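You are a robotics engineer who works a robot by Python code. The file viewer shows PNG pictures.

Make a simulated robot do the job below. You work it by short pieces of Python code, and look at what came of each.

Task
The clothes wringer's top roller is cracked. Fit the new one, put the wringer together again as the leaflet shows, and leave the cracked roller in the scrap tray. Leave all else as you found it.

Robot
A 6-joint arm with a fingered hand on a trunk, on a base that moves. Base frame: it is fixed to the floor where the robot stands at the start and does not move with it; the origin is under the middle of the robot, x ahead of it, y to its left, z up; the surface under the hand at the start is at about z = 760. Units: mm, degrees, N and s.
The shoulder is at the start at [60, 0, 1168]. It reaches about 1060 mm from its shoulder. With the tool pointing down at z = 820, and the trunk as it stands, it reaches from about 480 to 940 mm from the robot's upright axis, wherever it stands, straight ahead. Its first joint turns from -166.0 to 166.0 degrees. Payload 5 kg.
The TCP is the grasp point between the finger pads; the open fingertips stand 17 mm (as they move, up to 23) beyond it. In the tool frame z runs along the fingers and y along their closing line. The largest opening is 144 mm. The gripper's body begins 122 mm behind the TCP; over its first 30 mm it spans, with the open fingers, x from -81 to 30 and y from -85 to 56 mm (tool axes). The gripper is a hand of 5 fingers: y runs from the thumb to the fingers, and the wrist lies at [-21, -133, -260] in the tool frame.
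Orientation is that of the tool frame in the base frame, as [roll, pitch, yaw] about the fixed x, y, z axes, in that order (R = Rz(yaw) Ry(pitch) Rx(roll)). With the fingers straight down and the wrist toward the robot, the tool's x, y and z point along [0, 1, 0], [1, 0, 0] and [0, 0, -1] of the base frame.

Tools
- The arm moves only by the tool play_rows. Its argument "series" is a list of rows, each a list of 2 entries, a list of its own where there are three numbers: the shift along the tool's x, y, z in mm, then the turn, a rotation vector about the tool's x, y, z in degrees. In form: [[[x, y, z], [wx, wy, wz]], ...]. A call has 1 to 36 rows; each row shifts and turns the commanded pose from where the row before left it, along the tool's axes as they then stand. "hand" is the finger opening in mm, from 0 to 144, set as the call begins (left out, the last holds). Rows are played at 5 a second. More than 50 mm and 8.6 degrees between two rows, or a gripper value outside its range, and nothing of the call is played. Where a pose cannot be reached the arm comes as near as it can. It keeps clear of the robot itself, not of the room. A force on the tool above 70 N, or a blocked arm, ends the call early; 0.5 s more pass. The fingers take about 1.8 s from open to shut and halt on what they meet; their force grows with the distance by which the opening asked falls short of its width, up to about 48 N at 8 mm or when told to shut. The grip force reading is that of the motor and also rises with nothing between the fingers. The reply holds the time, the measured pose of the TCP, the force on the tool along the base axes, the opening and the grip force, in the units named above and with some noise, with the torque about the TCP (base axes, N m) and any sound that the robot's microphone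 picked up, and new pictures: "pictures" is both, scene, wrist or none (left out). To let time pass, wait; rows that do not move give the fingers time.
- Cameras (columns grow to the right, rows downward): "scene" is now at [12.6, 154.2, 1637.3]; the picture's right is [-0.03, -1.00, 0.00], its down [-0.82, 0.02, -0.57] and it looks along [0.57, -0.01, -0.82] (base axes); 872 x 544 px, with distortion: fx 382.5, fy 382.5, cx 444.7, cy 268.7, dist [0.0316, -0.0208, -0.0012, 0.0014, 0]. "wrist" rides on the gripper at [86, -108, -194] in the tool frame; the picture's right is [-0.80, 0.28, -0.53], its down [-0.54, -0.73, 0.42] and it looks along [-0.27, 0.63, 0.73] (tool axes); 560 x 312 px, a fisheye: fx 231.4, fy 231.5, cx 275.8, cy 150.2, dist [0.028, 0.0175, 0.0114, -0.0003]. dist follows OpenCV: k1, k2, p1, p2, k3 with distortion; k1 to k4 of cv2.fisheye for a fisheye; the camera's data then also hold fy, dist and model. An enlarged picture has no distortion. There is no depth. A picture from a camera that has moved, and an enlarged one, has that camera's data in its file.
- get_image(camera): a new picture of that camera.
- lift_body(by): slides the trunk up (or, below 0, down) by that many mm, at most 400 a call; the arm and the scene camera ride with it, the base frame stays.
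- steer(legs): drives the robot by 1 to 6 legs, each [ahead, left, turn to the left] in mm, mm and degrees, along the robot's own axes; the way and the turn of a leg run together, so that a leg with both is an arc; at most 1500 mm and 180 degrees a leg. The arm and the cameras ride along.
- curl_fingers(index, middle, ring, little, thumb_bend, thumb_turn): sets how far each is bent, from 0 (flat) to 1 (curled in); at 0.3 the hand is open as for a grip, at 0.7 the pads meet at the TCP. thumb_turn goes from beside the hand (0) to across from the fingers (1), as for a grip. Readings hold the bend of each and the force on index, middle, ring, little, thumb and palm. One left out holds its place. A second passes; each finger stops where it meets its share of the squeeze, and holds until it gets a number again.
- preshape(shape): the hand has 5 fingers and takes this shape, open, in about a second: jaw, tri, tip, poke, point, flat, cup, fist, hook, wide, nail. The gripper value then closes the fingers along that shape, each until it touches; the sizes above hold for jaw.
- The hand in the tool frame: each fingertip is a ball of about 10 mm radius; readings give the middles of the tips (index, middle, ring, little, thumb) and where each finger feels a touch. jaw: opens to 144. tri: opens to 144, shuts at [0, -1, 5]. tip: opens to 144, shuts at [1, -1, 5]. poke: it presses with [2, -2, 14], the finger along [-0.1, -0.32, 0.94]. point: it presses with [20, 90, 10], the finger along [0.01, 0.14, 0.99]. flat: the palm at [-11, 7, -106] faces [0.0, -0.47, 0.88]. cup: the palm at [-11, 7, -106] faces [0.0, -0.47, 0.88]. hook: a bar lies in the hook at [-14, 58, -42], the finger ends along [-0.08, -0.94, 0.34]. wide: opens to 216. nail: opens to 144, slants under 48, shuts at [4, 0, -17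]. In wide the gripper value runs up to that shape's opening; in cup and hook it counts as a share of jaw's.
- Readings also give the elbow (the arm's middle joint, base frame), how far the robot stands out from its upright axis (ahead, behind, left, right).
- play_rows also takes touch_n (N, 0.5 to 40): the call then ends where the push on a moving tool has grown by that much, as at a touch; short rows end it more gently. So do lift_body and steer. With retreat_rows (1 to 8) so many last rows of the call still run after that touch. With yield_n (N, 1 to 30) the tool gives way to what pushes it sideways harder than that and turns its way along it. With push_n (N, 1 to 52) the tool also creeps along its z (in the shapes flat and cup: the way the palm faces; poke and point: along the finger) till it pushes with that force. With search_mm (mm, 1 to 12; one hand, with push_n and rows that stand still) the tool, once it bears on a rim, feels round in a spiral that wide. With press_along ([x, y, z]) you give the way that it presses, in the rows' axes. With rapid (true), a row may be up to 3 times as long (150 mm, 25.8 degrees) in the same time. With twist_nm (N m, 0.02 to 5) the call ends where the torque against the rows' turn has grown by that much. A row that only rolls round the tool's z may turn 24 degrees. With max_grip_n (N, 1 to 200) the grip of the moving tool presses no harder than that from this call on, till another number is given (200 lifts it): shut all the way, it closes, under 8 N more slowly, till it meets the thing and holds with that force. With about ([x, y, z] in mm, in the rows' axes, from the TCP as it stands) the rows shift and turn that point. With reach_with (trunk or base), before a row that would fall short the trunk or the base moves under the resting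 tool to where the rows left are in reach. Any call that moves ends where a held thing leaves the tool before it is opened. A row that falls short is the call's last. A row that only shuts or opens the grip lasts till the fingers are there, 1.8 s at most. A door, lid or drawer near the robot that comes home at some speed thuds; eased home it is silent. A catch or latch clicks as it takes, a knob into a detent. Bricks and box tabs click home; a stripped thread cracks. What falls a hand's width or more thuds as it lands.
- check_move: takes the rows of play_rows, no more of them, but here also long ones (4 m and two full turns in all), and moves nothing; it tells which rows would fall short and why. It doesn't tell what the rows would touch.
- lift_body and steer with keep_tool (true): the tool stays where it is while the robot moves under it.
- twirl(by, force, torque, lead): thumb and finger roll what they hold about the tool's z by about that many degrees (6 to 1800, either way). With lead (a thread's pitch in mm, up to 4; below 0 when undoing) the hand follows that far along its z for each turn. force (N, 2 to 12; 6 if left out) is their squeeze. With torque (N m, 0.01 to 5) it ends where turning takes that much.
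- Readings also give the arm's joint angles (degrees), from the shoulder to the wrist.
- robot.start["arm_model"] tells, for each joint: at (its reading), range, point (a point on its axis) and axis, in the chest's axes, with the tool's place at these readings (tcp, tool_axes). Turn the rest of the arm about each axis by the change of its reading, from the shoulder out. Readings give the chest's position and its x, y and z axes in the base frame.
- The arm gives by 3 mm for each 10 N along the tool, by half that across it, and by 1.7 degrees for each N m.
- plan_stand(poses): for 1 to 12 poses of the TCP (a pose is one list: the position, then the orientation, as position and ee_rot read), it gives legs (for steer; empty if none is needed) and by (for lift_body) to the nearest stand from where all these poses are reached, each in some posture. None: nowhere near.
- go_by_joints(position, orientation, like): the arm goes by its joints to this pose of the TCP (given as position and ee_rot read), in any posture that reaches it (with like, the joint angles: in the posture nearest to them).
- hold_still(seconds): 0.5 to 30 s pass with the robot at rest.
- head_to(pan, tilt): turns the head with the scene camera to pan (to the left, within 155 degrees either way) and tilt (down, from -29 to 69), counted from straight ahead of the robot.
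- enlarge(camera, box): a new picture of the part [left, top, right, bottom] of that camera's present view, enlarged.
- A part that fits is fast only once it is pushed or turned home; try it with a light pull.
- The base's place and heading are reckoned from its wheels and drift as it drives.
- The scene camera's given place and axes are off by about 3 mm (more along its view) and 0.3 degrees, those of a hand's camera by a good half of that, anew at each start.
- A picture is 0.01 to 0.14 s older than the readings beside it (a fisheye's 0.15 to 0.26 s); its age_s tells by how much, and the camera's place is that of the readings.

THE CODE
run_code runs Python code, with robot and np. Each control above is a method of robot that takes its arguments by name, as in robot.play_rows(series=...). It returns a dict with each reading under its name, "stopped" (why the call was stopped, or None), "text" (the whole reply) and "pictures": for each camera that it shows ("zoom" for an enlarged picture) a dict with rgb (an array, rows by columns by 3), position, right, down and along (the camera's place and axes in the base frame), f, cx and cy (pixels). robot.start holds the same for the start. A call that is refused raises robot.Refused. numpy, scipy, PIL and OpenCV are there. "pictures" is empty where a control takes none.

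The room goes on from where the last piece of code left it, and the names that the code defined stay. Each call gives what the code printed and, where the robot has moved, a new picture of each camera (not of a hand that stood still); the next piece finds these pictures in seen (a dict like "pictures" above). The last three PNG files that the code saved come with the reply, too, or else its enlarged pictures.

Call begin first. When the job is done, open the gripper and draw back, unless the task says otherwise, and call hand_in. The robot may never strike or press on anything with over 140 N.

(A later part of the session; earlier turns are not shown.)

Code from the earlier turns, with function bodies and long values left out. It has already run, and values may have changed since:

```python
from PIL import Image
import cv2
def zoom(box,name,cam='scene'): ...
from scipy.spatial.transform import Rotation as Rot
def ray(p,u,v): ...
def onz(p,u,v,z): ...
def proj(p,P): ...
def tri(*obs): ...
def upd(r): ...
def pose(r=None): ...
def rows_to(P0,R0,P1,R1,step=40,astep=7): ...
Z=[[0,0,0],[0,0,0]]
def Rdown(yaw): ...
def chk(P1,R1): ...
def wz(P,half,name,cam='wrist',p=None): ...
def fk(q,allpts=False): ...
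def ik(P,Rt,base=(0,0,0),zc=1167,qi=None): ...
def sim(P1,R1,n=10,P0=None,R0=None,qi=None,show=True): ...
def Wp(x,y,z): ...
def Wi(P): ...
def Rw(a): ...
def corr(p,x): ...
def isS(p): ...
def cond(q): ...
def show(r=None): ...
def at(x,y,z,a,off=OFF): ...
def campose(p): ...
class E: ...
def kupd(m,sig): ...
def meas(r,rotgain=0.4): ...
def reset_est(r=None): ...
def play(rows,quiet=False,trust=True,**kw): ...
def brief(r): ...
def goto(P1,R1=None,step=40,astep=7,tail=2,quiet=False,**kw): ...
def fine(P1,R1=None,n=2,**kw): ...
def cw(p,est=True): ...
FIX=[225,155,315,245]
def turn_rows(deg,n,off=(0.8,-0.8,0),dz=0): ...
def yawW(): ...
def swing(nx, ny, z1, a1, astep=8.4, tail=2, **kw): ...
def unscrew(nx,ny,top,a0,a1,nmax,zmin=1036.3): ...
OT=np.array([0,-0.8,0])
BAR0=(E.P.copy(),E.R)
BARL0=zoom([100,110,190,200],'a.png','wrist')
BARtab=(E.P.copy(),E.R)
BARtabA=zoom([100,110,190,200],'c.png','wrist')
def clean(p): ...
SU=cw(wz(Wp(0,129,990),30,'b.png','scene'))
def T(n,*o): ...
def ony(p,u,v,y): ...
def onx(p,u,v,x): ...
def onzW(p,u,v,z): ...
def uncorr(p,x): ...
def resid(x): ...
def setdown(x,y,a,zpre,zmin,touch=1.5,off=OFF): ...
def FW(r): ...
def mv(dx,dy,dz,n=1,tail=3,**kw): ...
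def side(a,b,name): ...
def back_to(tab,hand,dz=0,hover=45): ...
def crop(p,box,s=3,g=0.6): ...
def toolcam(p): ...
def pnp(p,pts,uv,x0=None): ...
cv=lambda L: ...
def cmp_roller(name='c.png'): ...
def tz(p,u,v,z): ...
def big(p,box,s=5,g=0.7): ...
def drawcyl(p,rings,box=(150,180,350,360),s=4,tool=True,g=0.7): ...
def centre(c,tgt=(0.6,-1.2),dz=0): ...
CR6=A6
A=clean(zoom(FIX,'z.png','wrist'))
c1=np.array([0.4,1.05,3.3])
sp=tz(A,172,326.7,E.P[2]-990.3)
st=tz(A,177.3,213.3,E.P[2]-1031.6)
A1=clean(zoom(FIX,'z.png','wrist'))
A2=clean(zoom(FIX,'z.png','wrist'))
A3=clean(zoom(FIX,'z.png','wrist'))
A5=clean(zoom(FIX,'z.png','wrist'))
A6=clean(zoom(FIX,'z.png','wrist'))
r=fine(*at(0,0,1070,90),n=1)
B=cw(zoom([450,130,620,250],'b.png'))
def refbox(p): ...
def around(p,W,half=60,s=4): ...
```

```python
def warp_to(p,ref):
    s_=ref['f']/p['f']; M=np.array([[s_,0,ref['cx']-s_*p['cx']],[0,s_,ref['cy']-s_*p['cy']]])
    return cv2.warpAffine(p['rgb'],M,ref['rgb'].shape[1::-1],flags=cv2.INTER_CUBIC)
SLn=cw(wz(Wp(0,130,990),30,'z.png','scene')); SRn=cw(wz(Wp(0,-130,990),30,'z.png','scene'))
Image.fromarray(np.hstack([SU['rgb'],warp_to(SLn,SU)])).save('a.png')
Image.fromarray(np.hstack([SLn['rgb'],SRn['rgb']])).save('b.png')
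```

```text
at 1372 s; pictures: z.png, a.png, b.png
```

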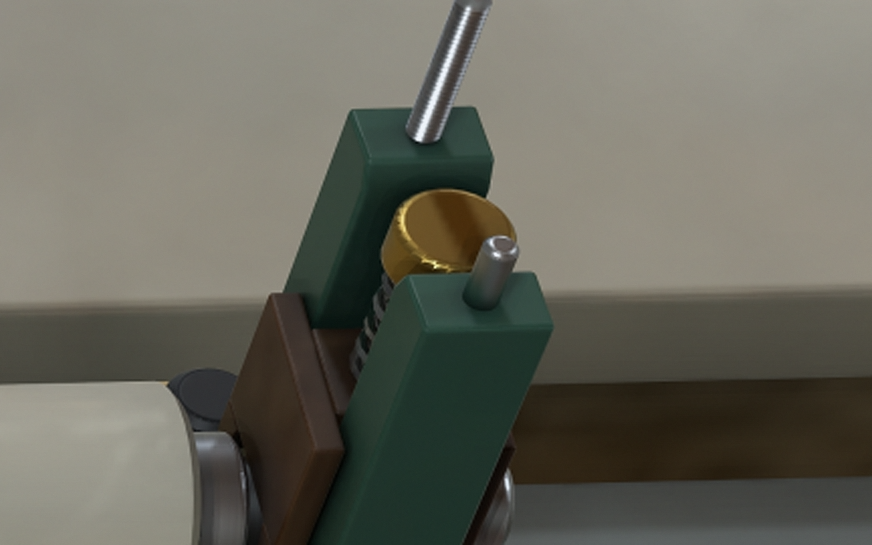

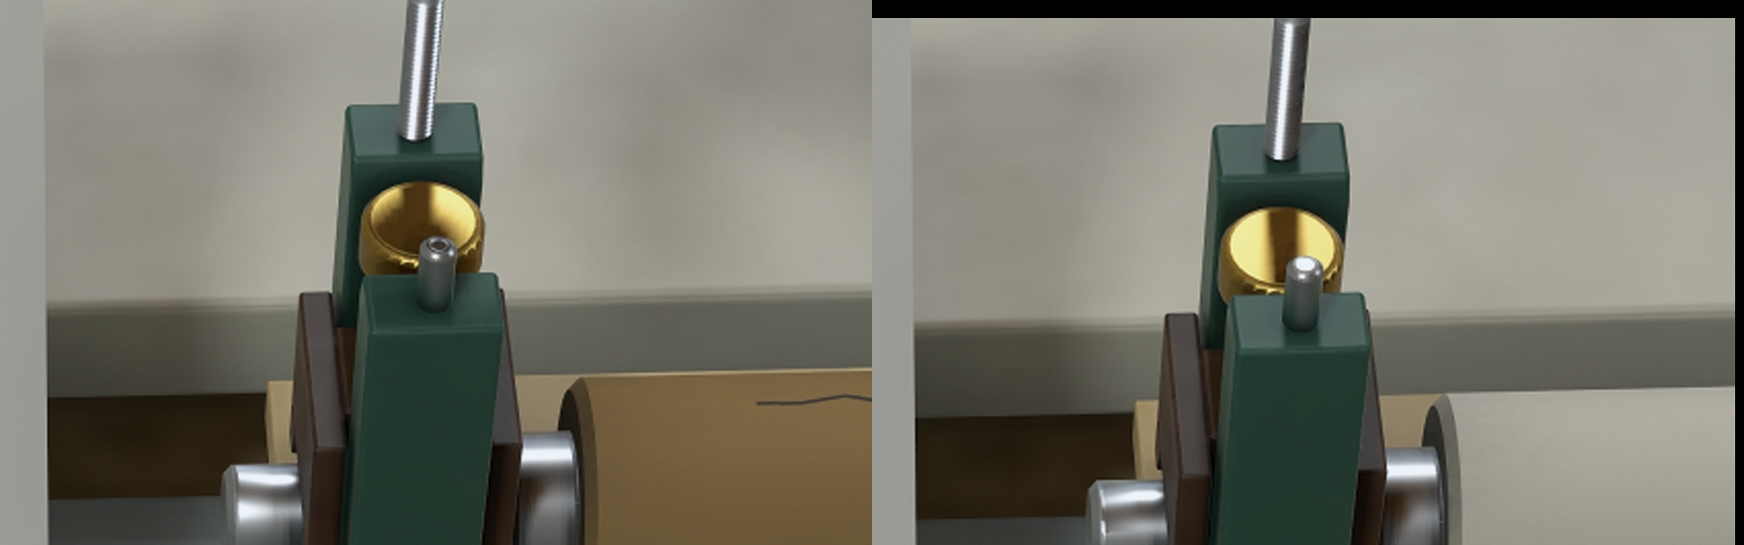

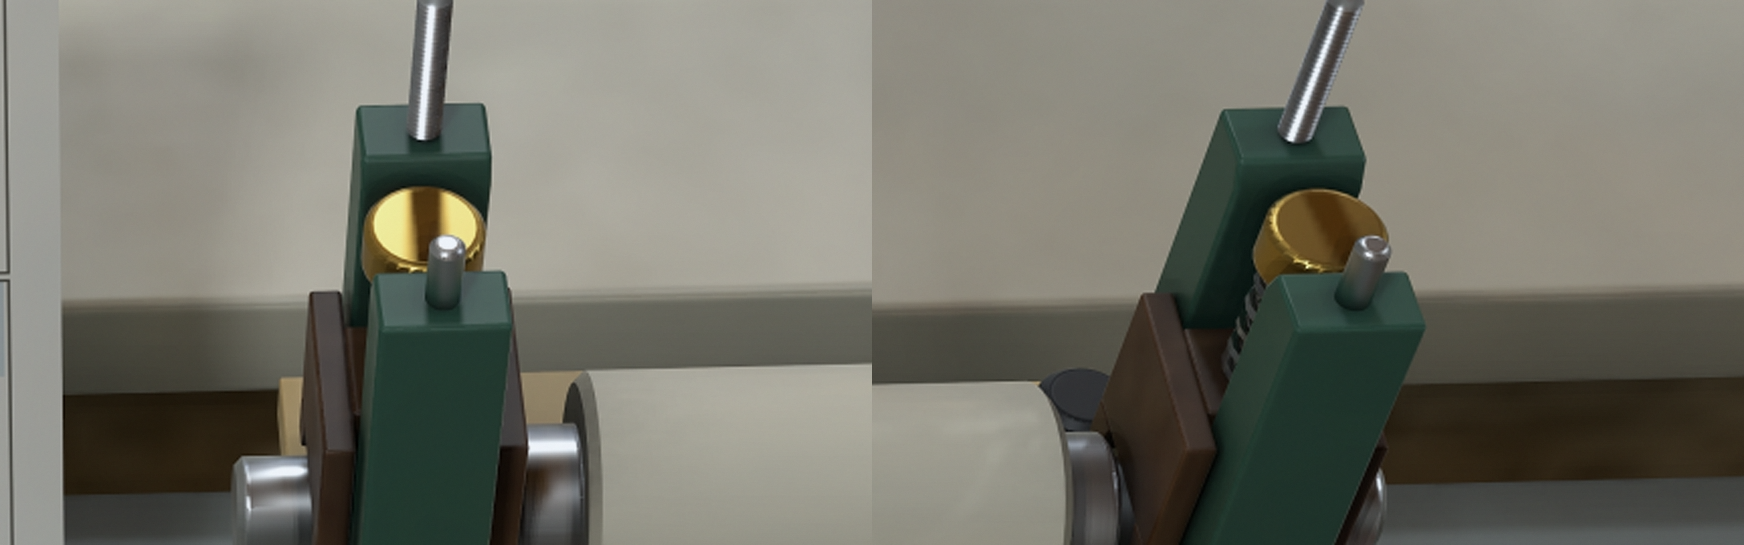

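```python
r=goto(*at(0,0,1085,90,OT))
r=upd(robot.preshape(shape='tri'))
r=goto(*at(-210,150,1080,140,OT),hand=85)
r=goto(*at(-215,310,1000,180,OT)); show()
r=back_to((BARtabA,)+tuple(BARtab),85); show()
BB=[100,110,190,200]
A=clean(zoom(BB,'z.png','wrist')); side(BARtabA,A,'a.png'); print(Wi(BARtab[0]),Wi(BAR0[0]))
```

```text
t1372.6 est [   0.86   -0.11 1084.92] meas [   1.    -1.3 1084.4] rot [180.     0.2   89.86] F [-0.3, 0.04, -0.07] T [0.0, -0.02, 0.01] open 35.2 grip 0.1 ff [0.0, 0.0, 0.1, 0.0, 0.0, 0.1]  
t1376.4 est [-209.54  150.24 1081.03] meas [-210.2  149.8 1081.4] rot [180.    -0.4  139.96] F [-0.49, 0.03, 0.18] T [-0.03, 0.03, -0.03] open 85.0 grip 0.1 ff [0.0, 0.0, 0.0, 0.0, 0.0, 0.0]  
t1378.2 est [-214.91  310.68 1000.45] meas [-214.4  310.1 1001.2] rot [ 179.7     0.   -179.74] F [-0.3, 0.98, 0.11] T [0.0, -0.04, -0.02] open 84.9 grip 0.1 ff [0.0, 0.0, 0.0, 0.0, 0.0, 0.0]  
W [-214.4   310.05 1001.2 ] yaw -179.7 tips [12.3, 51.9, 6.0] [-0.3, -54.0, 3.9] touch None mean [-0.3, 0.98, 0.11] q [-12.9, 13.4, 0.0, 118.0, 32.8, 60.3, -126.4]
t1379.4 est [-214.63  310.19  850.2 ] meas [-214.5  309.1  849.3] rot [-179.9    -0.1  -179.94] F [0.78, 0.04, -0.93] T [0.02, -0.03, -0.02] open 84.9 grip 0.0 ff [0.0, 0.1, 0.0, 0.1, 0.0, 0.0]  
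t1381.2 est [-214.77  310.58  825.62] meas [-215.7  310.7  825.3] rot [-179.9     0.   -179.94] F [0.15, 0.14, 0.04] T [0.01, 0.01, -0.01] open 84.9 grip 0.1 ff [0.1, 0.1, 0.0, 0.0, 0.0, 0.0]  
t1384.8 est [-214.61  310.94  782.62] meas [-215.   312.7  782.5] rot [-179.9    -0.1  -179.94] F [0.02, 0.59, -0.04] T [0.0, 0.04, -0.02] open 84.9 grip 0.1 ff [0.1, 0.0, 0.0, 0.0, 0.0, 0.0]  
t1385.7 est [-214.77  310.66  780.52] meas [-215.4  311.5  779.2] rot [-179.9     0.   -179.94] F [-0.26, 0.19, -0.02] T [0.0, 0.02, 0.04] open 84.9 grip 0.1 ff [0.0, 0.0, 0.1, 0.0, 0.1, 0.1]  
W [-215.4   311.53  779.2 ] yaw -179.9 tips [12.3, 51.9, 6.0] [-0.3, -54.0, 3.9] touch None mean [-0.26, 0.19, -0.02] q [-13.1, 41.5, 0.0, 116.3, 61.7, 44.0, -154.6]
[-214.65  310.61  780.63] [   0.8    0.  1014.5]
at 1386 s; pictures: scene, wrist, z.png, a.png
```

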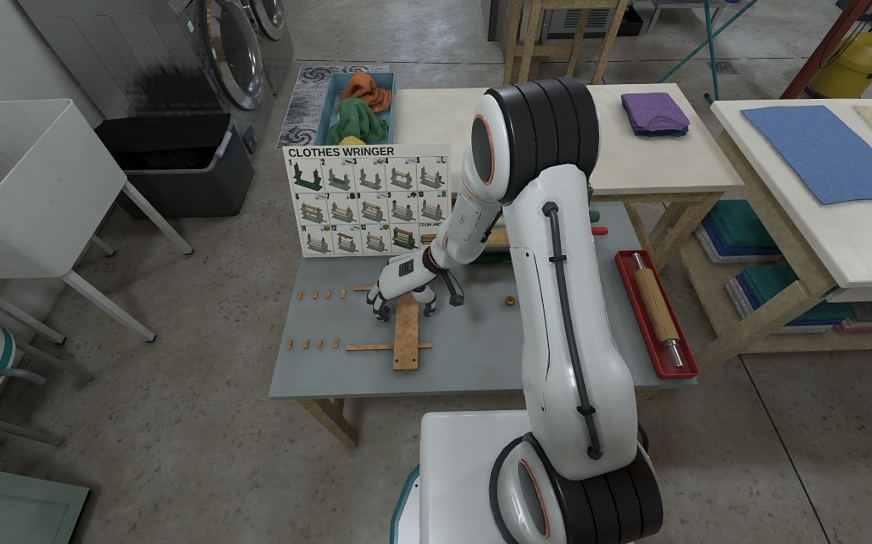

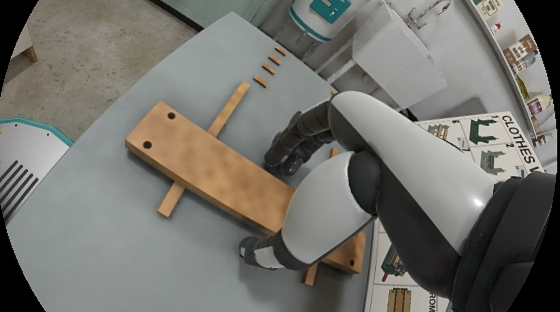

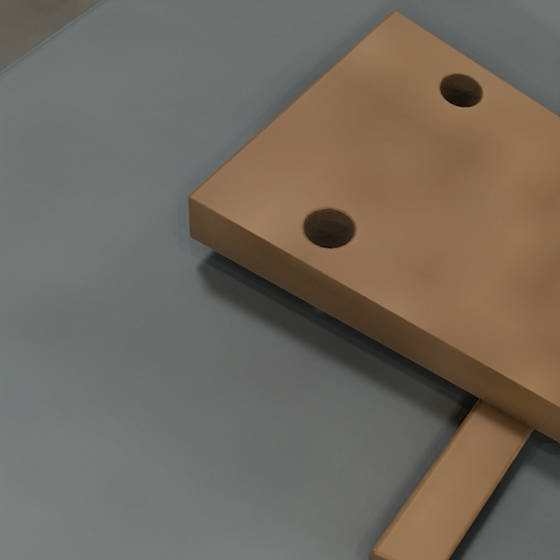

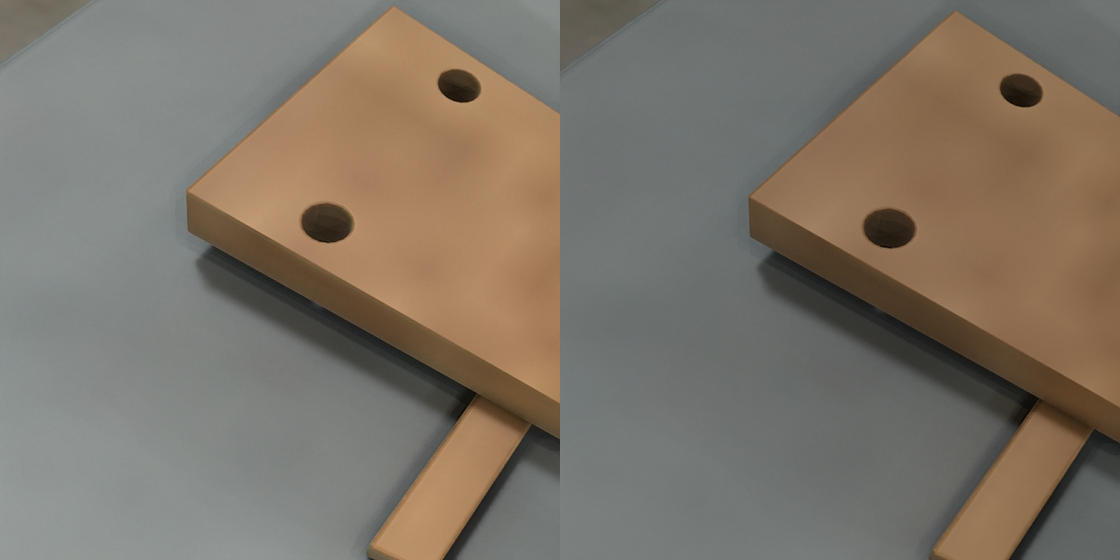

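```python
r=mv(0.7,-0.6,0)
r=play([Z]*6,hand=0,max_grip_n=20,trust=False); show()
r=mv(0,0,12,n=6); r=mv(0,0,40,n=4)
A=clean(zoom(BB,'z.png','wrist')); side(BARL0,A,'a.png')
A2=clean(zoom([300,205,390,295],'b.png','wrist')); show()
```

```text
est [-214.1  310.1  780.5] meas [-213.8  310.2  780.6] FW [ 0.2  0.1 -0. ] T [0.0, 0.0, 0.0] open 84.9 ff [0.1, 0.0, 0.0, 0.0, 0.0, 0.1] 
t1390.0 est [-214.07  310.06  780.52] meas [-214.   309.9  780.8] rot [-180.      0.   -179.94] F [-0.24, 0.14, -0.04] T [0.0, 0.02, 0.03] open 48.9 grip 20.3 ff [9.9, 8.3, 0.0, 0.0, 18.2, 0.1]  
W [-214.02  309.93  780.8 ] yaw -179.9 tips [12.3, 33.5, 5.8] [0.2, -38.9, 4.2] touch [[12.3, 26.4, 5.7], [-13.0, 26.1, 5.5], None, None, [0.1, -30.3, 4.0]] mean [-0.24, 0.14, -0.04] q [-12.9, 41.5, 0.0, 116.3, 61.5, 44.1, -154.7]
est [-214.1  310.1  792.5] meas [-213.9  310.1  792.8] FW [-0.1  0.2 -1.9] T [-0.01, -0.03, -0.02] open 48.9 ff [9.9, 8.3, 0.1, 0.0, 18.3, 0.0] 
est [-214.1  310.1  832.5] meas [-214.4  310.1  832.9] FW [ 0.2 -0.3 -1.4] T [-0.03, -0.01, 0.04] open 48.9 ff [9.9, 8.2, 0.0, 0.0, 18.3, 0.0] 
W [-214.4   310.05  832.9 ] yaw -179.9 tips [12.3, 33.5, 5.8] [0.2, -38.9, 4.2] touch [[11.7, 26.0, 6.5], [-12.9, 26.2, 4.9], None, None, [-0.5, -29.9, 3.8]] mean [0.25, -0.22, -1.42] q [-13.0, 33.9, 0.0, 118.5, 54.6, 46.3, -147.2]
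at 1393 s; pictures: scene, wrist, z.png, a.png, b.png
```

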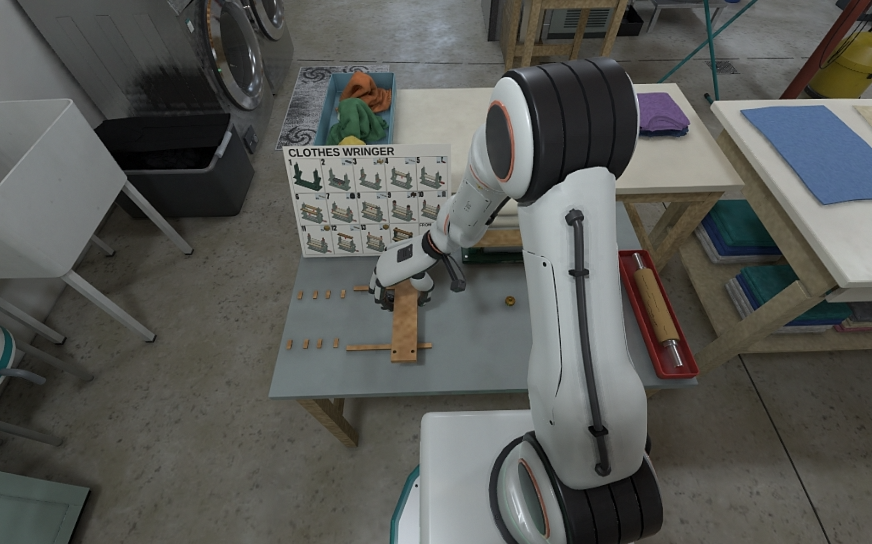

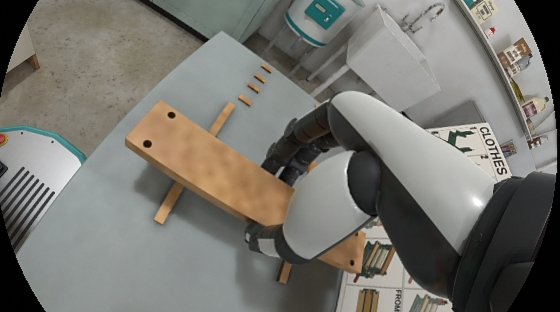

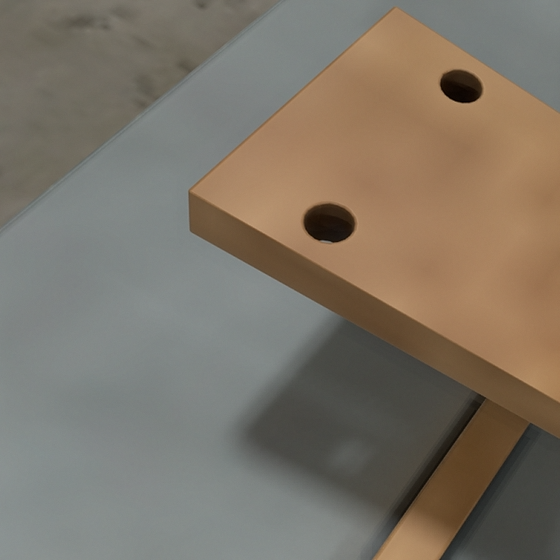

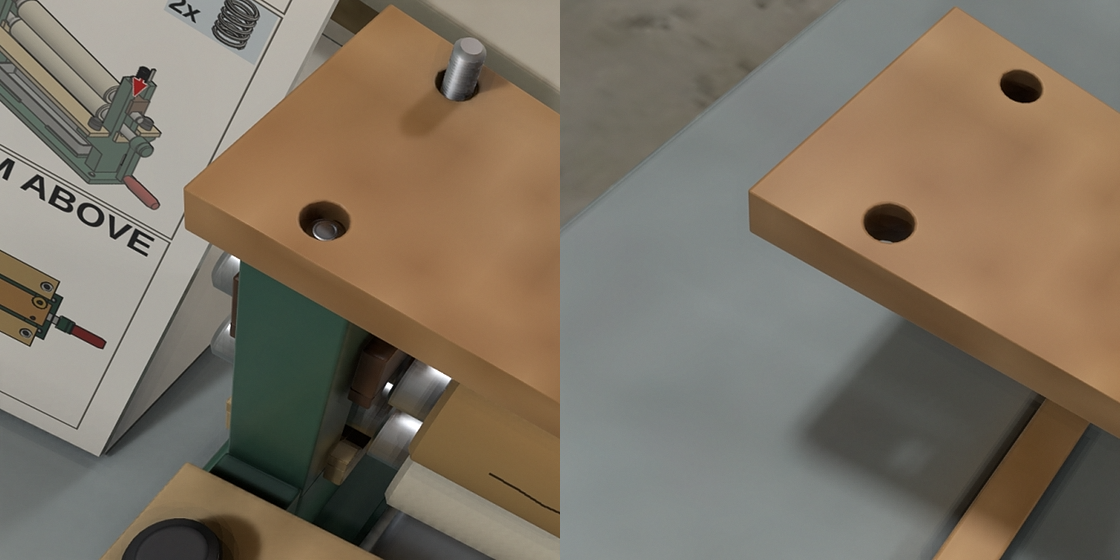

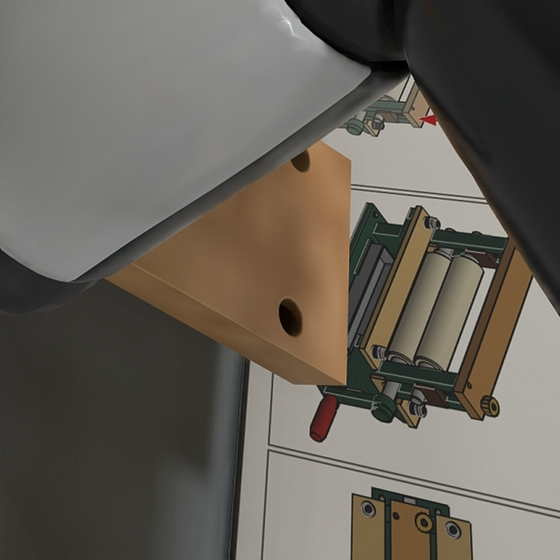

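```python
BH_L,BH_R=A,A2
r=goto(*at(-215,310,1000,180,OT),step=30)
r=goto(*at(-210,150,1080,140,OT),step=30,astep=6)
r=goto(*at(0,0,1085,90,OT),step=30,astep=6)
r=fine(BAR0[0]+[0,0,45],BAR0[1],n=2)
A=clean(zoom(BB,'z.png','wrist')); A2=clean(zoom([300,205,390,295],'z.png','wrist')); side(A,A2,'a.png'); show()
B=cw(zoom([450,130,620,250],'b.png'))
```

```text
t1395.2 est [-215.1   311.02 1000.47] meas [-215.2  311.6 1000.3] rot [-179.9     0.   -179.94] F [-0.23, -0.4, -0.63] T [-0.03, -0.01, -0.02] open 49.3 grip 19.9 ff [9.8, 8.6, 0.0, 0.0, 18.3, 0.1]  
t1397.9 est [-209.64  150.23 1079.31] meas [-210.8  150.8 1077.9] rot [179.8   -0.2  140.06] F [-0.02, -0.3, -1.66] T [-0.01, 0.02, 0.0] open 49.4 grip 19.9 ff [10.1, 8.7, 0.1, 0.1, 18.8, 0.0]  
t1400.2 est [   0.14   -1.15 1085.13] meas [   0.   -2. 1084.] rot [-180.     -0.5    89.76] F [1.69, -0.96, -2.35] T [-0.02, -0.01, -0.01] open 49.4 grip 20.0 ff [10.0, 8.7, 0.0, 0.0, 18.7, 0.0]  
t1402.4 est [   0.85    0.12 1059.66] meas [   1.2    0.2 1060.6] rot [-180.      0.     89.96] F [0.2, -0.27, -1.49] T [-0.02, -0.02, 0.01] open 49.0 grip 20.0 ff [9.7, 8.5, 0.0, 0.0, 18.3, 0.1]  
W [   1.25    0.21 1060.6 ] yaw 90.0 tips [12.3, 33.5, 5.8] [-0.8, -37.2, 3.2] touch [[12.2, 26.6, 5.7], [-11.8, 26.0, 4.4], None, None, [-0.2, -29.9, 3.9]] mean [0.2, -0.27, -1.49] q [10.6, 16.8, 0.0, 103.6, 9.6, 27.6, -31.1]
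at 1402 s; pictures: scene, wrist, z.png, a.png, b.png
```

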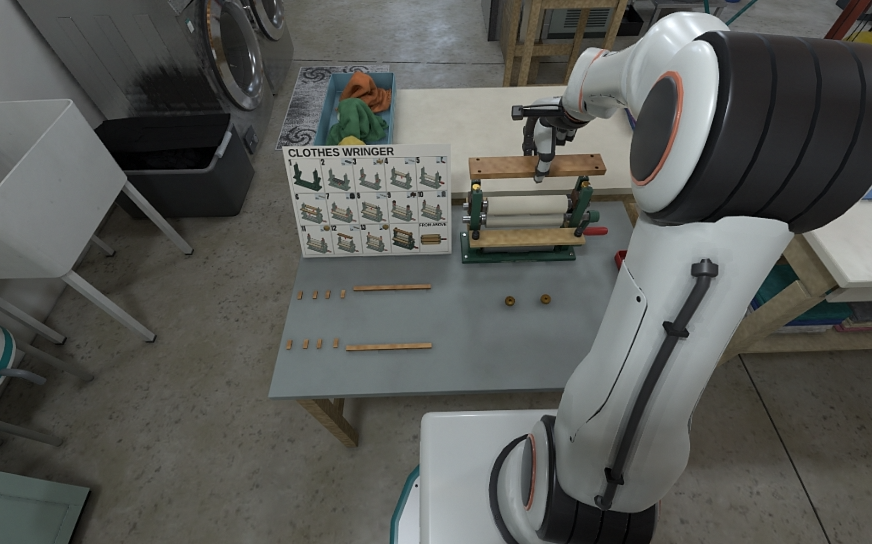

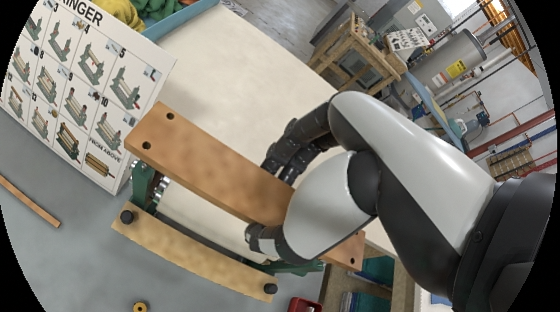

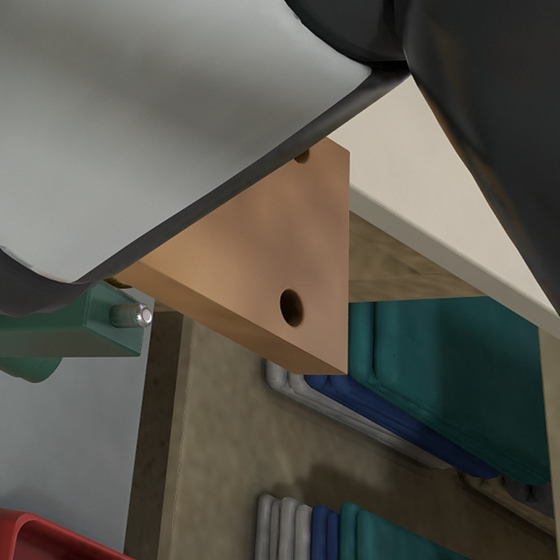

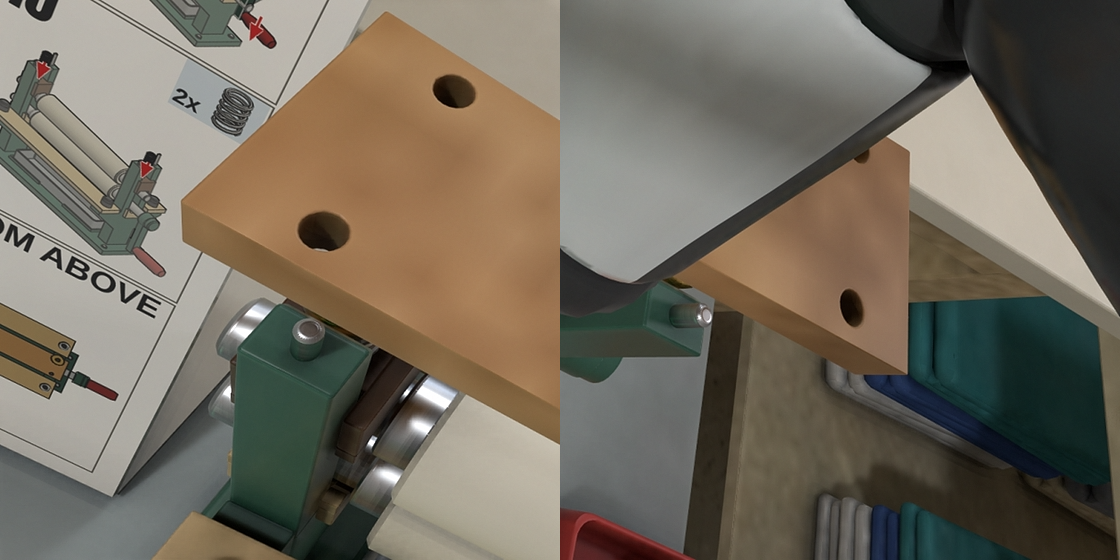

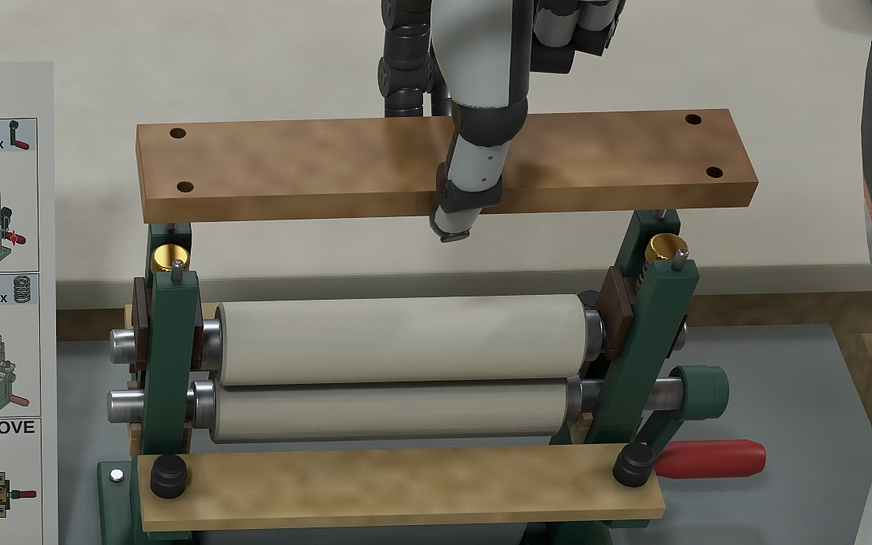

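```python
SLb=cw(wz(Wp(0,130,1030),45,'z.png','scene')); SRb=cw(wz(Wp(0,-130,1030),45,'z.png','scene'))
side(SLb,SRb,'b.png')
Image.fromarray(np.hstack([crop(A,(260,40,520,380),3,0.8),crop(A2,(100,100,360,440),3,0.8)])).save('a.png')
```

```text
at 1402 s; pictures: z.png, b.png, a.png
```

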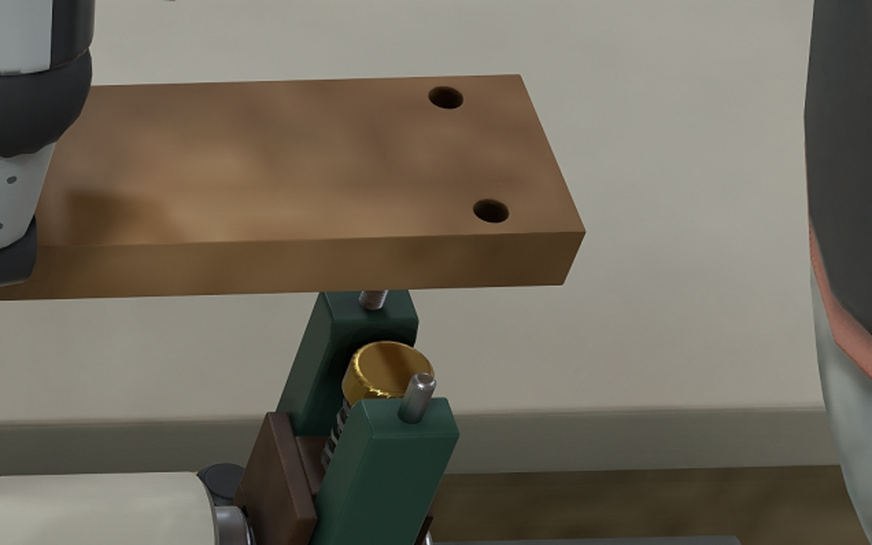

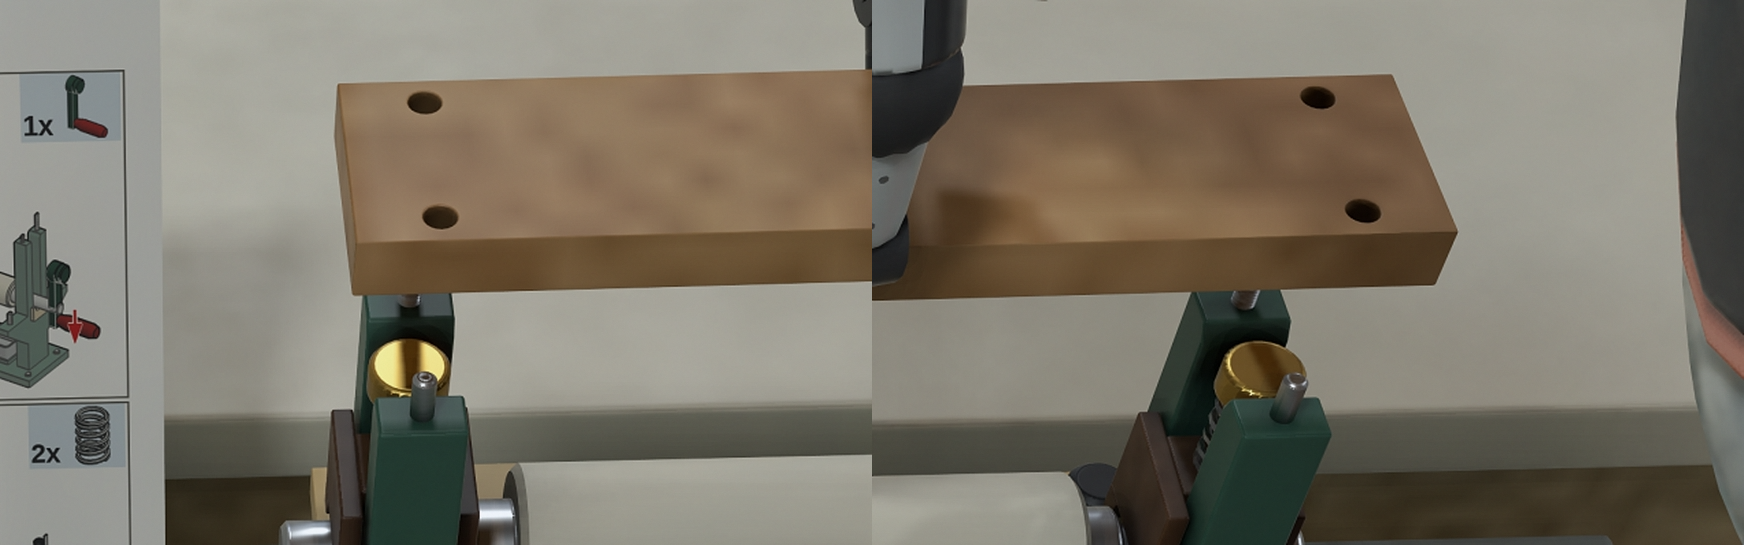

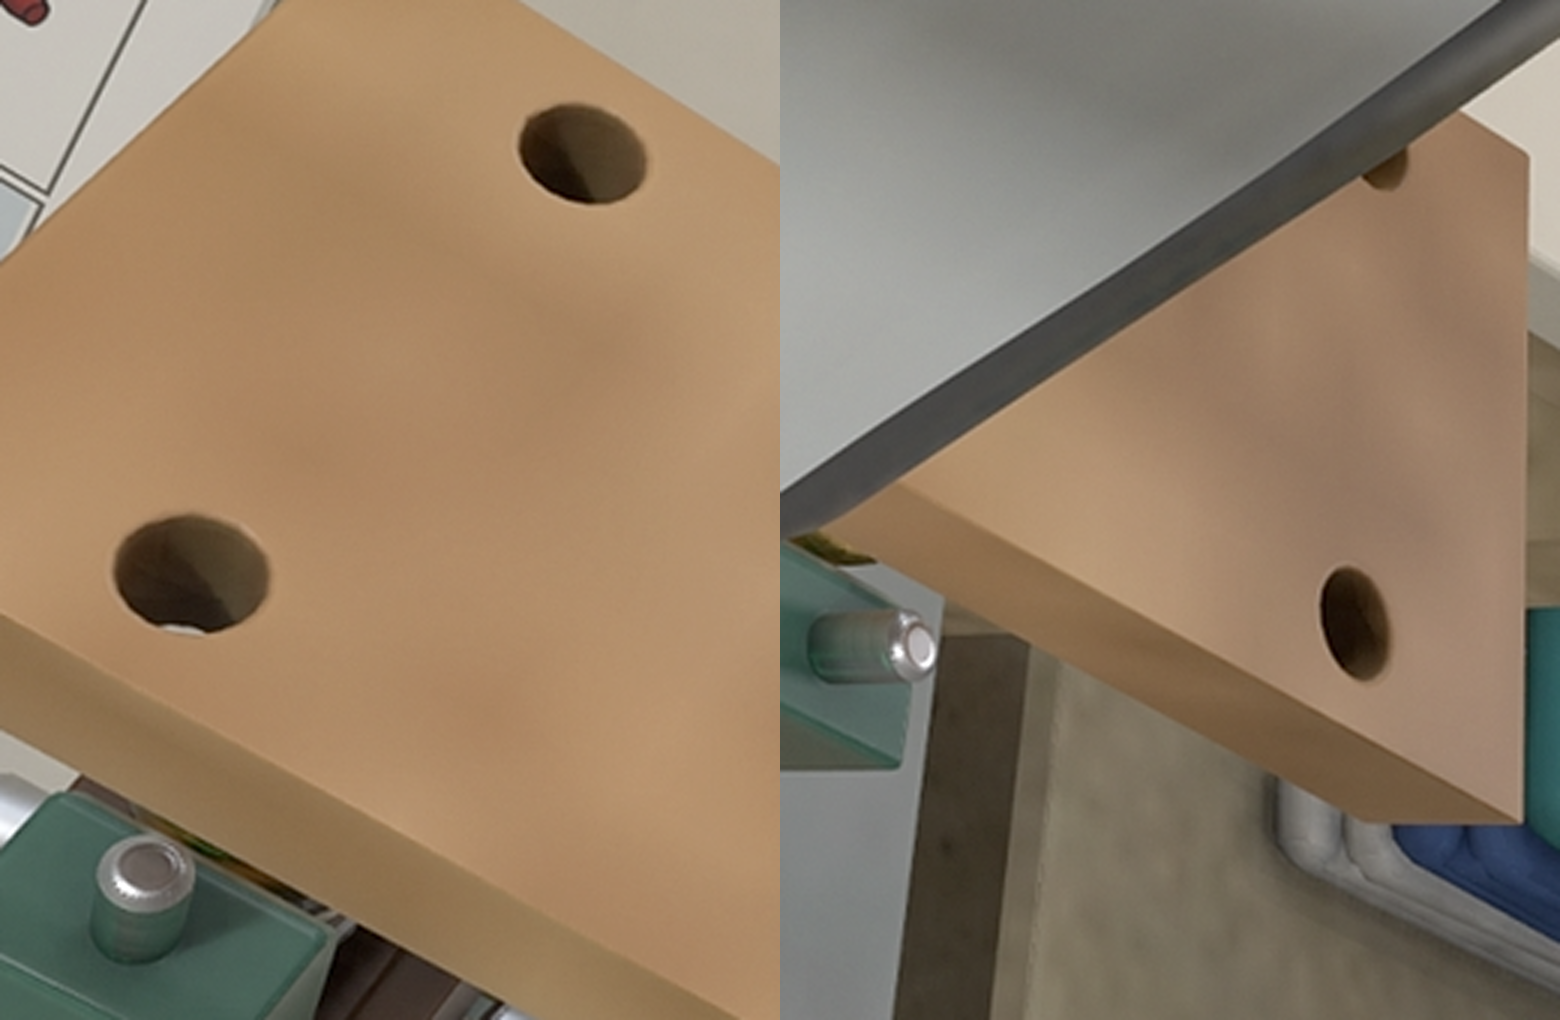

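```python
hLf=T('hole LF',(A,260+192/3,40+573/3),(SLb,440,217))
hLr=T('hole LR',(A,260+583/3,40+154/3),(SLb,424.5,102.5))
hRf=T('hole RF',(A2,100+(1356-780)/3,100+623/3),(SRb,490.5,211))
pL=T('pin L',(A,260+148/3,40+866/3),(SLb,425,377))
pR=T('pin R',(A2,100+(920-780)/3,100+647/3),(SRb,423.5,379))
print(hLf-pL,hRf-pR,hLr-hLf)
print('scene only',[onzW(p,u,v,z).round(1) for p,u,v,z in ((SLb,440,217,1062.5),(SLb,424.5,102.5,1062.5),(SRb,490.5,211,1062.5),(SRb,445.5,97.5,1062.5),(SLb,425,377,1013.6),(SRb,423.5,379,1013.6))])
print('wrist only',[onzW(p,u,v,z).round(1) for p,u,v,z in ((A,324,231,1062.5),(A,454.3,91.3,1062.5),(A2,292,307.7,1062.5),(A,309.3,328.7,1013.6),(A2,146.7,315.7,1013.6))])
```

```text
hole LF [ -22.5  129.6 1064.6] [0.0, 0.0]
hole LR [  17.4  129.9 1064.4] [0.1, 0.1]
hole RF [ -20.4 -129.1 1063.9] [0.2, 0.2]
pin L [ -20.9  129.6 1014.4] [0.1, 0.1]
pin R [ -20.6 -129.4 1013.3] [0.5, 0.5]
[-1.59 -0.06 50.28] [ 0.15  0.35 50.53] [39.87  0.3  -0.22]
scene only [array([ -20. ,  129.3, 1062.5]), array([  19.8,  129.6, 1062.5]), array([ -19. , -129.8, 1062.5]), array([  20.7, -129.4, 1062.5]), array([ -20.1,  129.5, 1013.6]), array([ -21.4, -128.7, 1013.6])]
wrist only [array([ -21.6,  130. , 1062.5]), array([  18.6,  130.3, 1062.5]), array([ -19.7, -130.8, 1062.5]), array([ -20.6,  129.8, 1013.6]), array([ -20.4, -129.9, 1013.6])]
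at 1402 s; pictures: none, as the robot has not moved
```

```python
Rn=Rot.from_euler('z',-0.38,degrees=True)*E.R
Pn=E.P+Wp(0.7,-0.15,0)-Wp(0,0,0)
r=goto(Pn,Rn,tail=3,trust=False)
r=mv(0,0,1046-E.P[2],n=6,touch_n=2)
A=clean(zoom(BB,'z.png','wrist')); A2=clean(zoom([300,205,390,295],'z.png','wrist'))
SLb=cw(wz(Wp(0,130,1030),45,'z.png','scene')); SRb=cw(wz(Wp(0,-130,1030),45,'z.png','scene'))
side(SLb,SRb,'b.png')
Image.fromarray(np.hstack([crop(A,(260,40,520,380),3,0.8),crop(A2,(100,100,360,440),3,0.8)])).save('a.png')
```

```text
t1403.3 est [   1.55   -0.03 1059.66] meas [   1.1    0.6 1060.1] rot [180.     0.    89.56] F [0.24, -0.31, -1.69] T [0.02, 0.0, 0.0] open 49.0 grip 19.9 ff [9.7, 8.6, 0.1, 0.0, 18.3, 0.0]  
est [   1.6   -0.  1046. ] meas [   1.7   -1.  1045.6] FW [ 0.  -0.  -1.6] T [-0.01, 0.0, -0.04] open 49.0 ff [10.1, 8.3, 0.1, 0.1, 18.4, 0.0]
at 1405 s; pictures: scene, wrist, z.png, b.png, a.png
```

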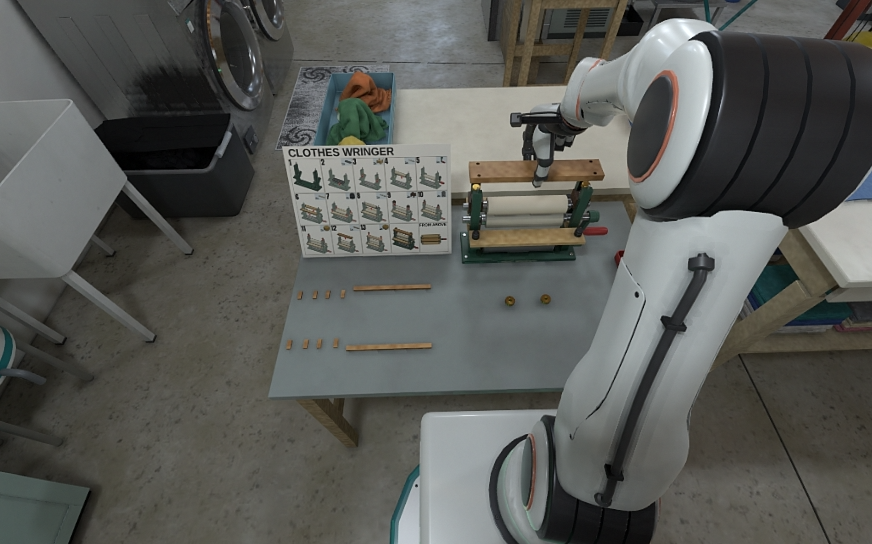

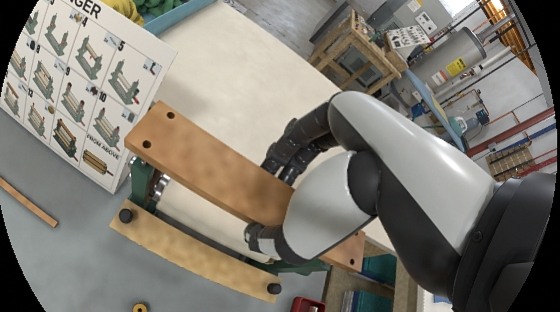

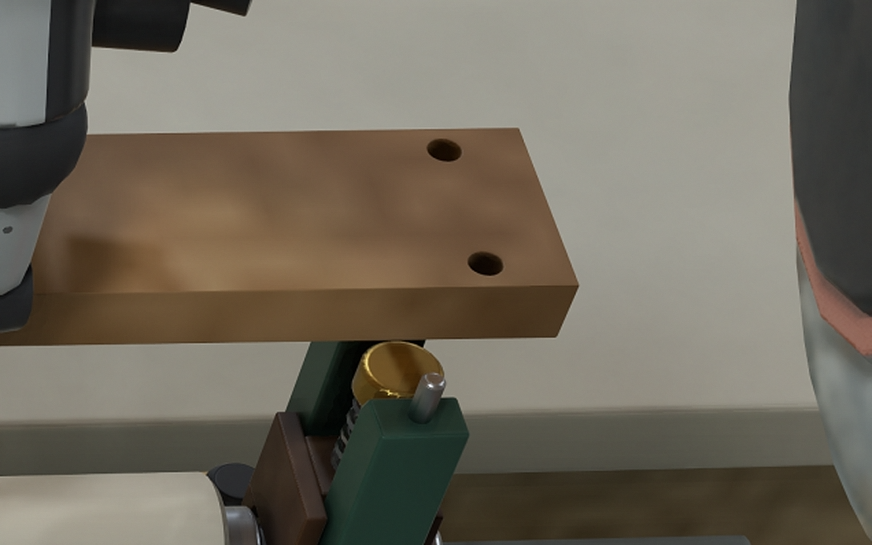

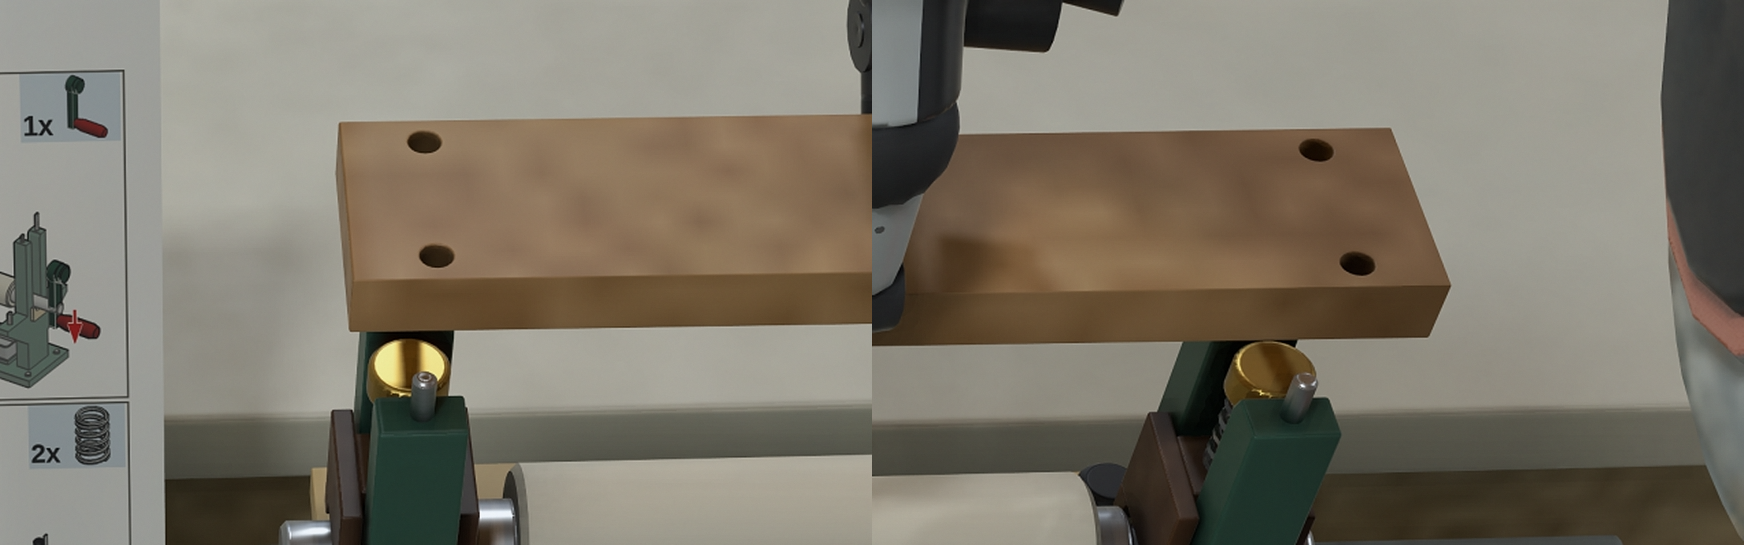

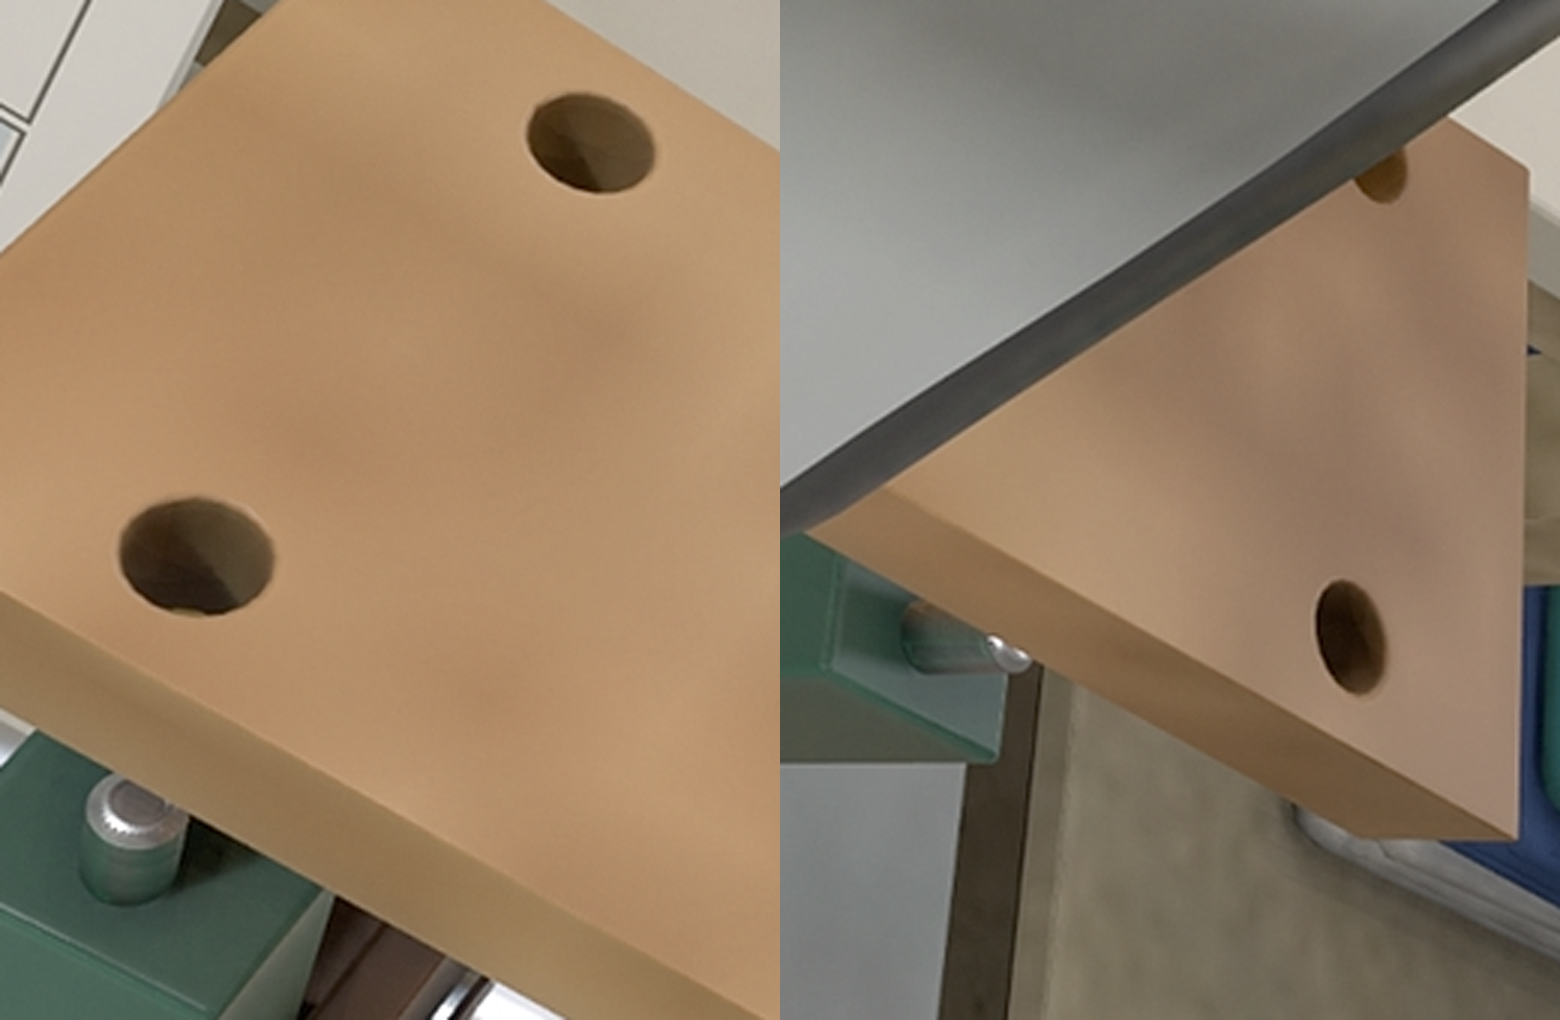

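```python
hLf=T('hole LF',(A,260+197/3,40+556/3),(SLb,436.5,256))
hRf=T('hole RF',(A2,100+(1351-780)/3,100+637/3),(SRb,485.5,263.5))
pL=T('pin L',(A,260+136/3,40+798/3),(SLb,425,377))
pR=T('pin R',(A2,100+(1020-780)/3,100+638/3),(SRb,434.5,379))
print(hLf-pL,hRf-pR)
```

```text
hole LF [ -20.4  129.5 1051.6] [0.4, 0.4]
hole RF [ -21.1 -130.2 1048.9] [0.0, 0.0]
pin L [ -21.1  130.  1014.9] [0.6, 0.6]
pin R [ -20.2 -129.7 1012.5] [0.1, 0.1]
[ 0.72 -0.5  36.66] [-0.92 -0.49 36.34]
at 1405 s; pictures: none, as the robot has not moved
```

```python
Rn=Rot.from_euler('z',0.2,degrees=True)*E.R
Pn=E.P+Wp(0.1,0.4,0)-Wp(0,0,0)
r=goto(Pn,Rn,tail=3,trust=False)
r=mv(0,0,1037-E.P[2],n=10,touch_n=2)
if not r['stopped']: r=mv(0,0,1027-E.P[2],n=8,touch_n=2.5)
A=clean(zoom(BB,'a.png','wrist'))
SLb=cw(wz(Wp(0,130,1020),45,'z.png','scene')); SRb=cw(wz(Wp(0,-130,1020),45,'z.png','scene'))
side(SLb,SRb,'b.png')
```

```text
t1406.2 est [   1.65    0.37 1046.  ] meas [   1.7   -0.4 1045.3] rot [-179.9     0.     89.96] F [-0.2, -0.31, -2.25] T [0.01, -0.01, 0.02] open 49.0 grip 19.8 ff [10.0, 8.3, 0.0, 0.0, 18.3, 0.1]  
est [   1.7    0.4 1037. ] meas [   1.8    0.9 1038.1] FW [-0.3  0.  -1.8] T [-0.02, -0.01, 0.02] open 49.0 ff [9.9, 8.3, 0.1, 0.0, 18.3, 0.0] 
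est [   1.7    0.4 1027. ] meas [   1.     1.3 1026.9] FW [-0.7 -0.3 -2.1] T [0.04, -0.02, 0.07] open 49.2 ff [9.8, 8.6, 0.1, 0.0, 18.6, 0.1]
at 1412 s; pictures: scene, wrist, a.png, z.png, b.png
```

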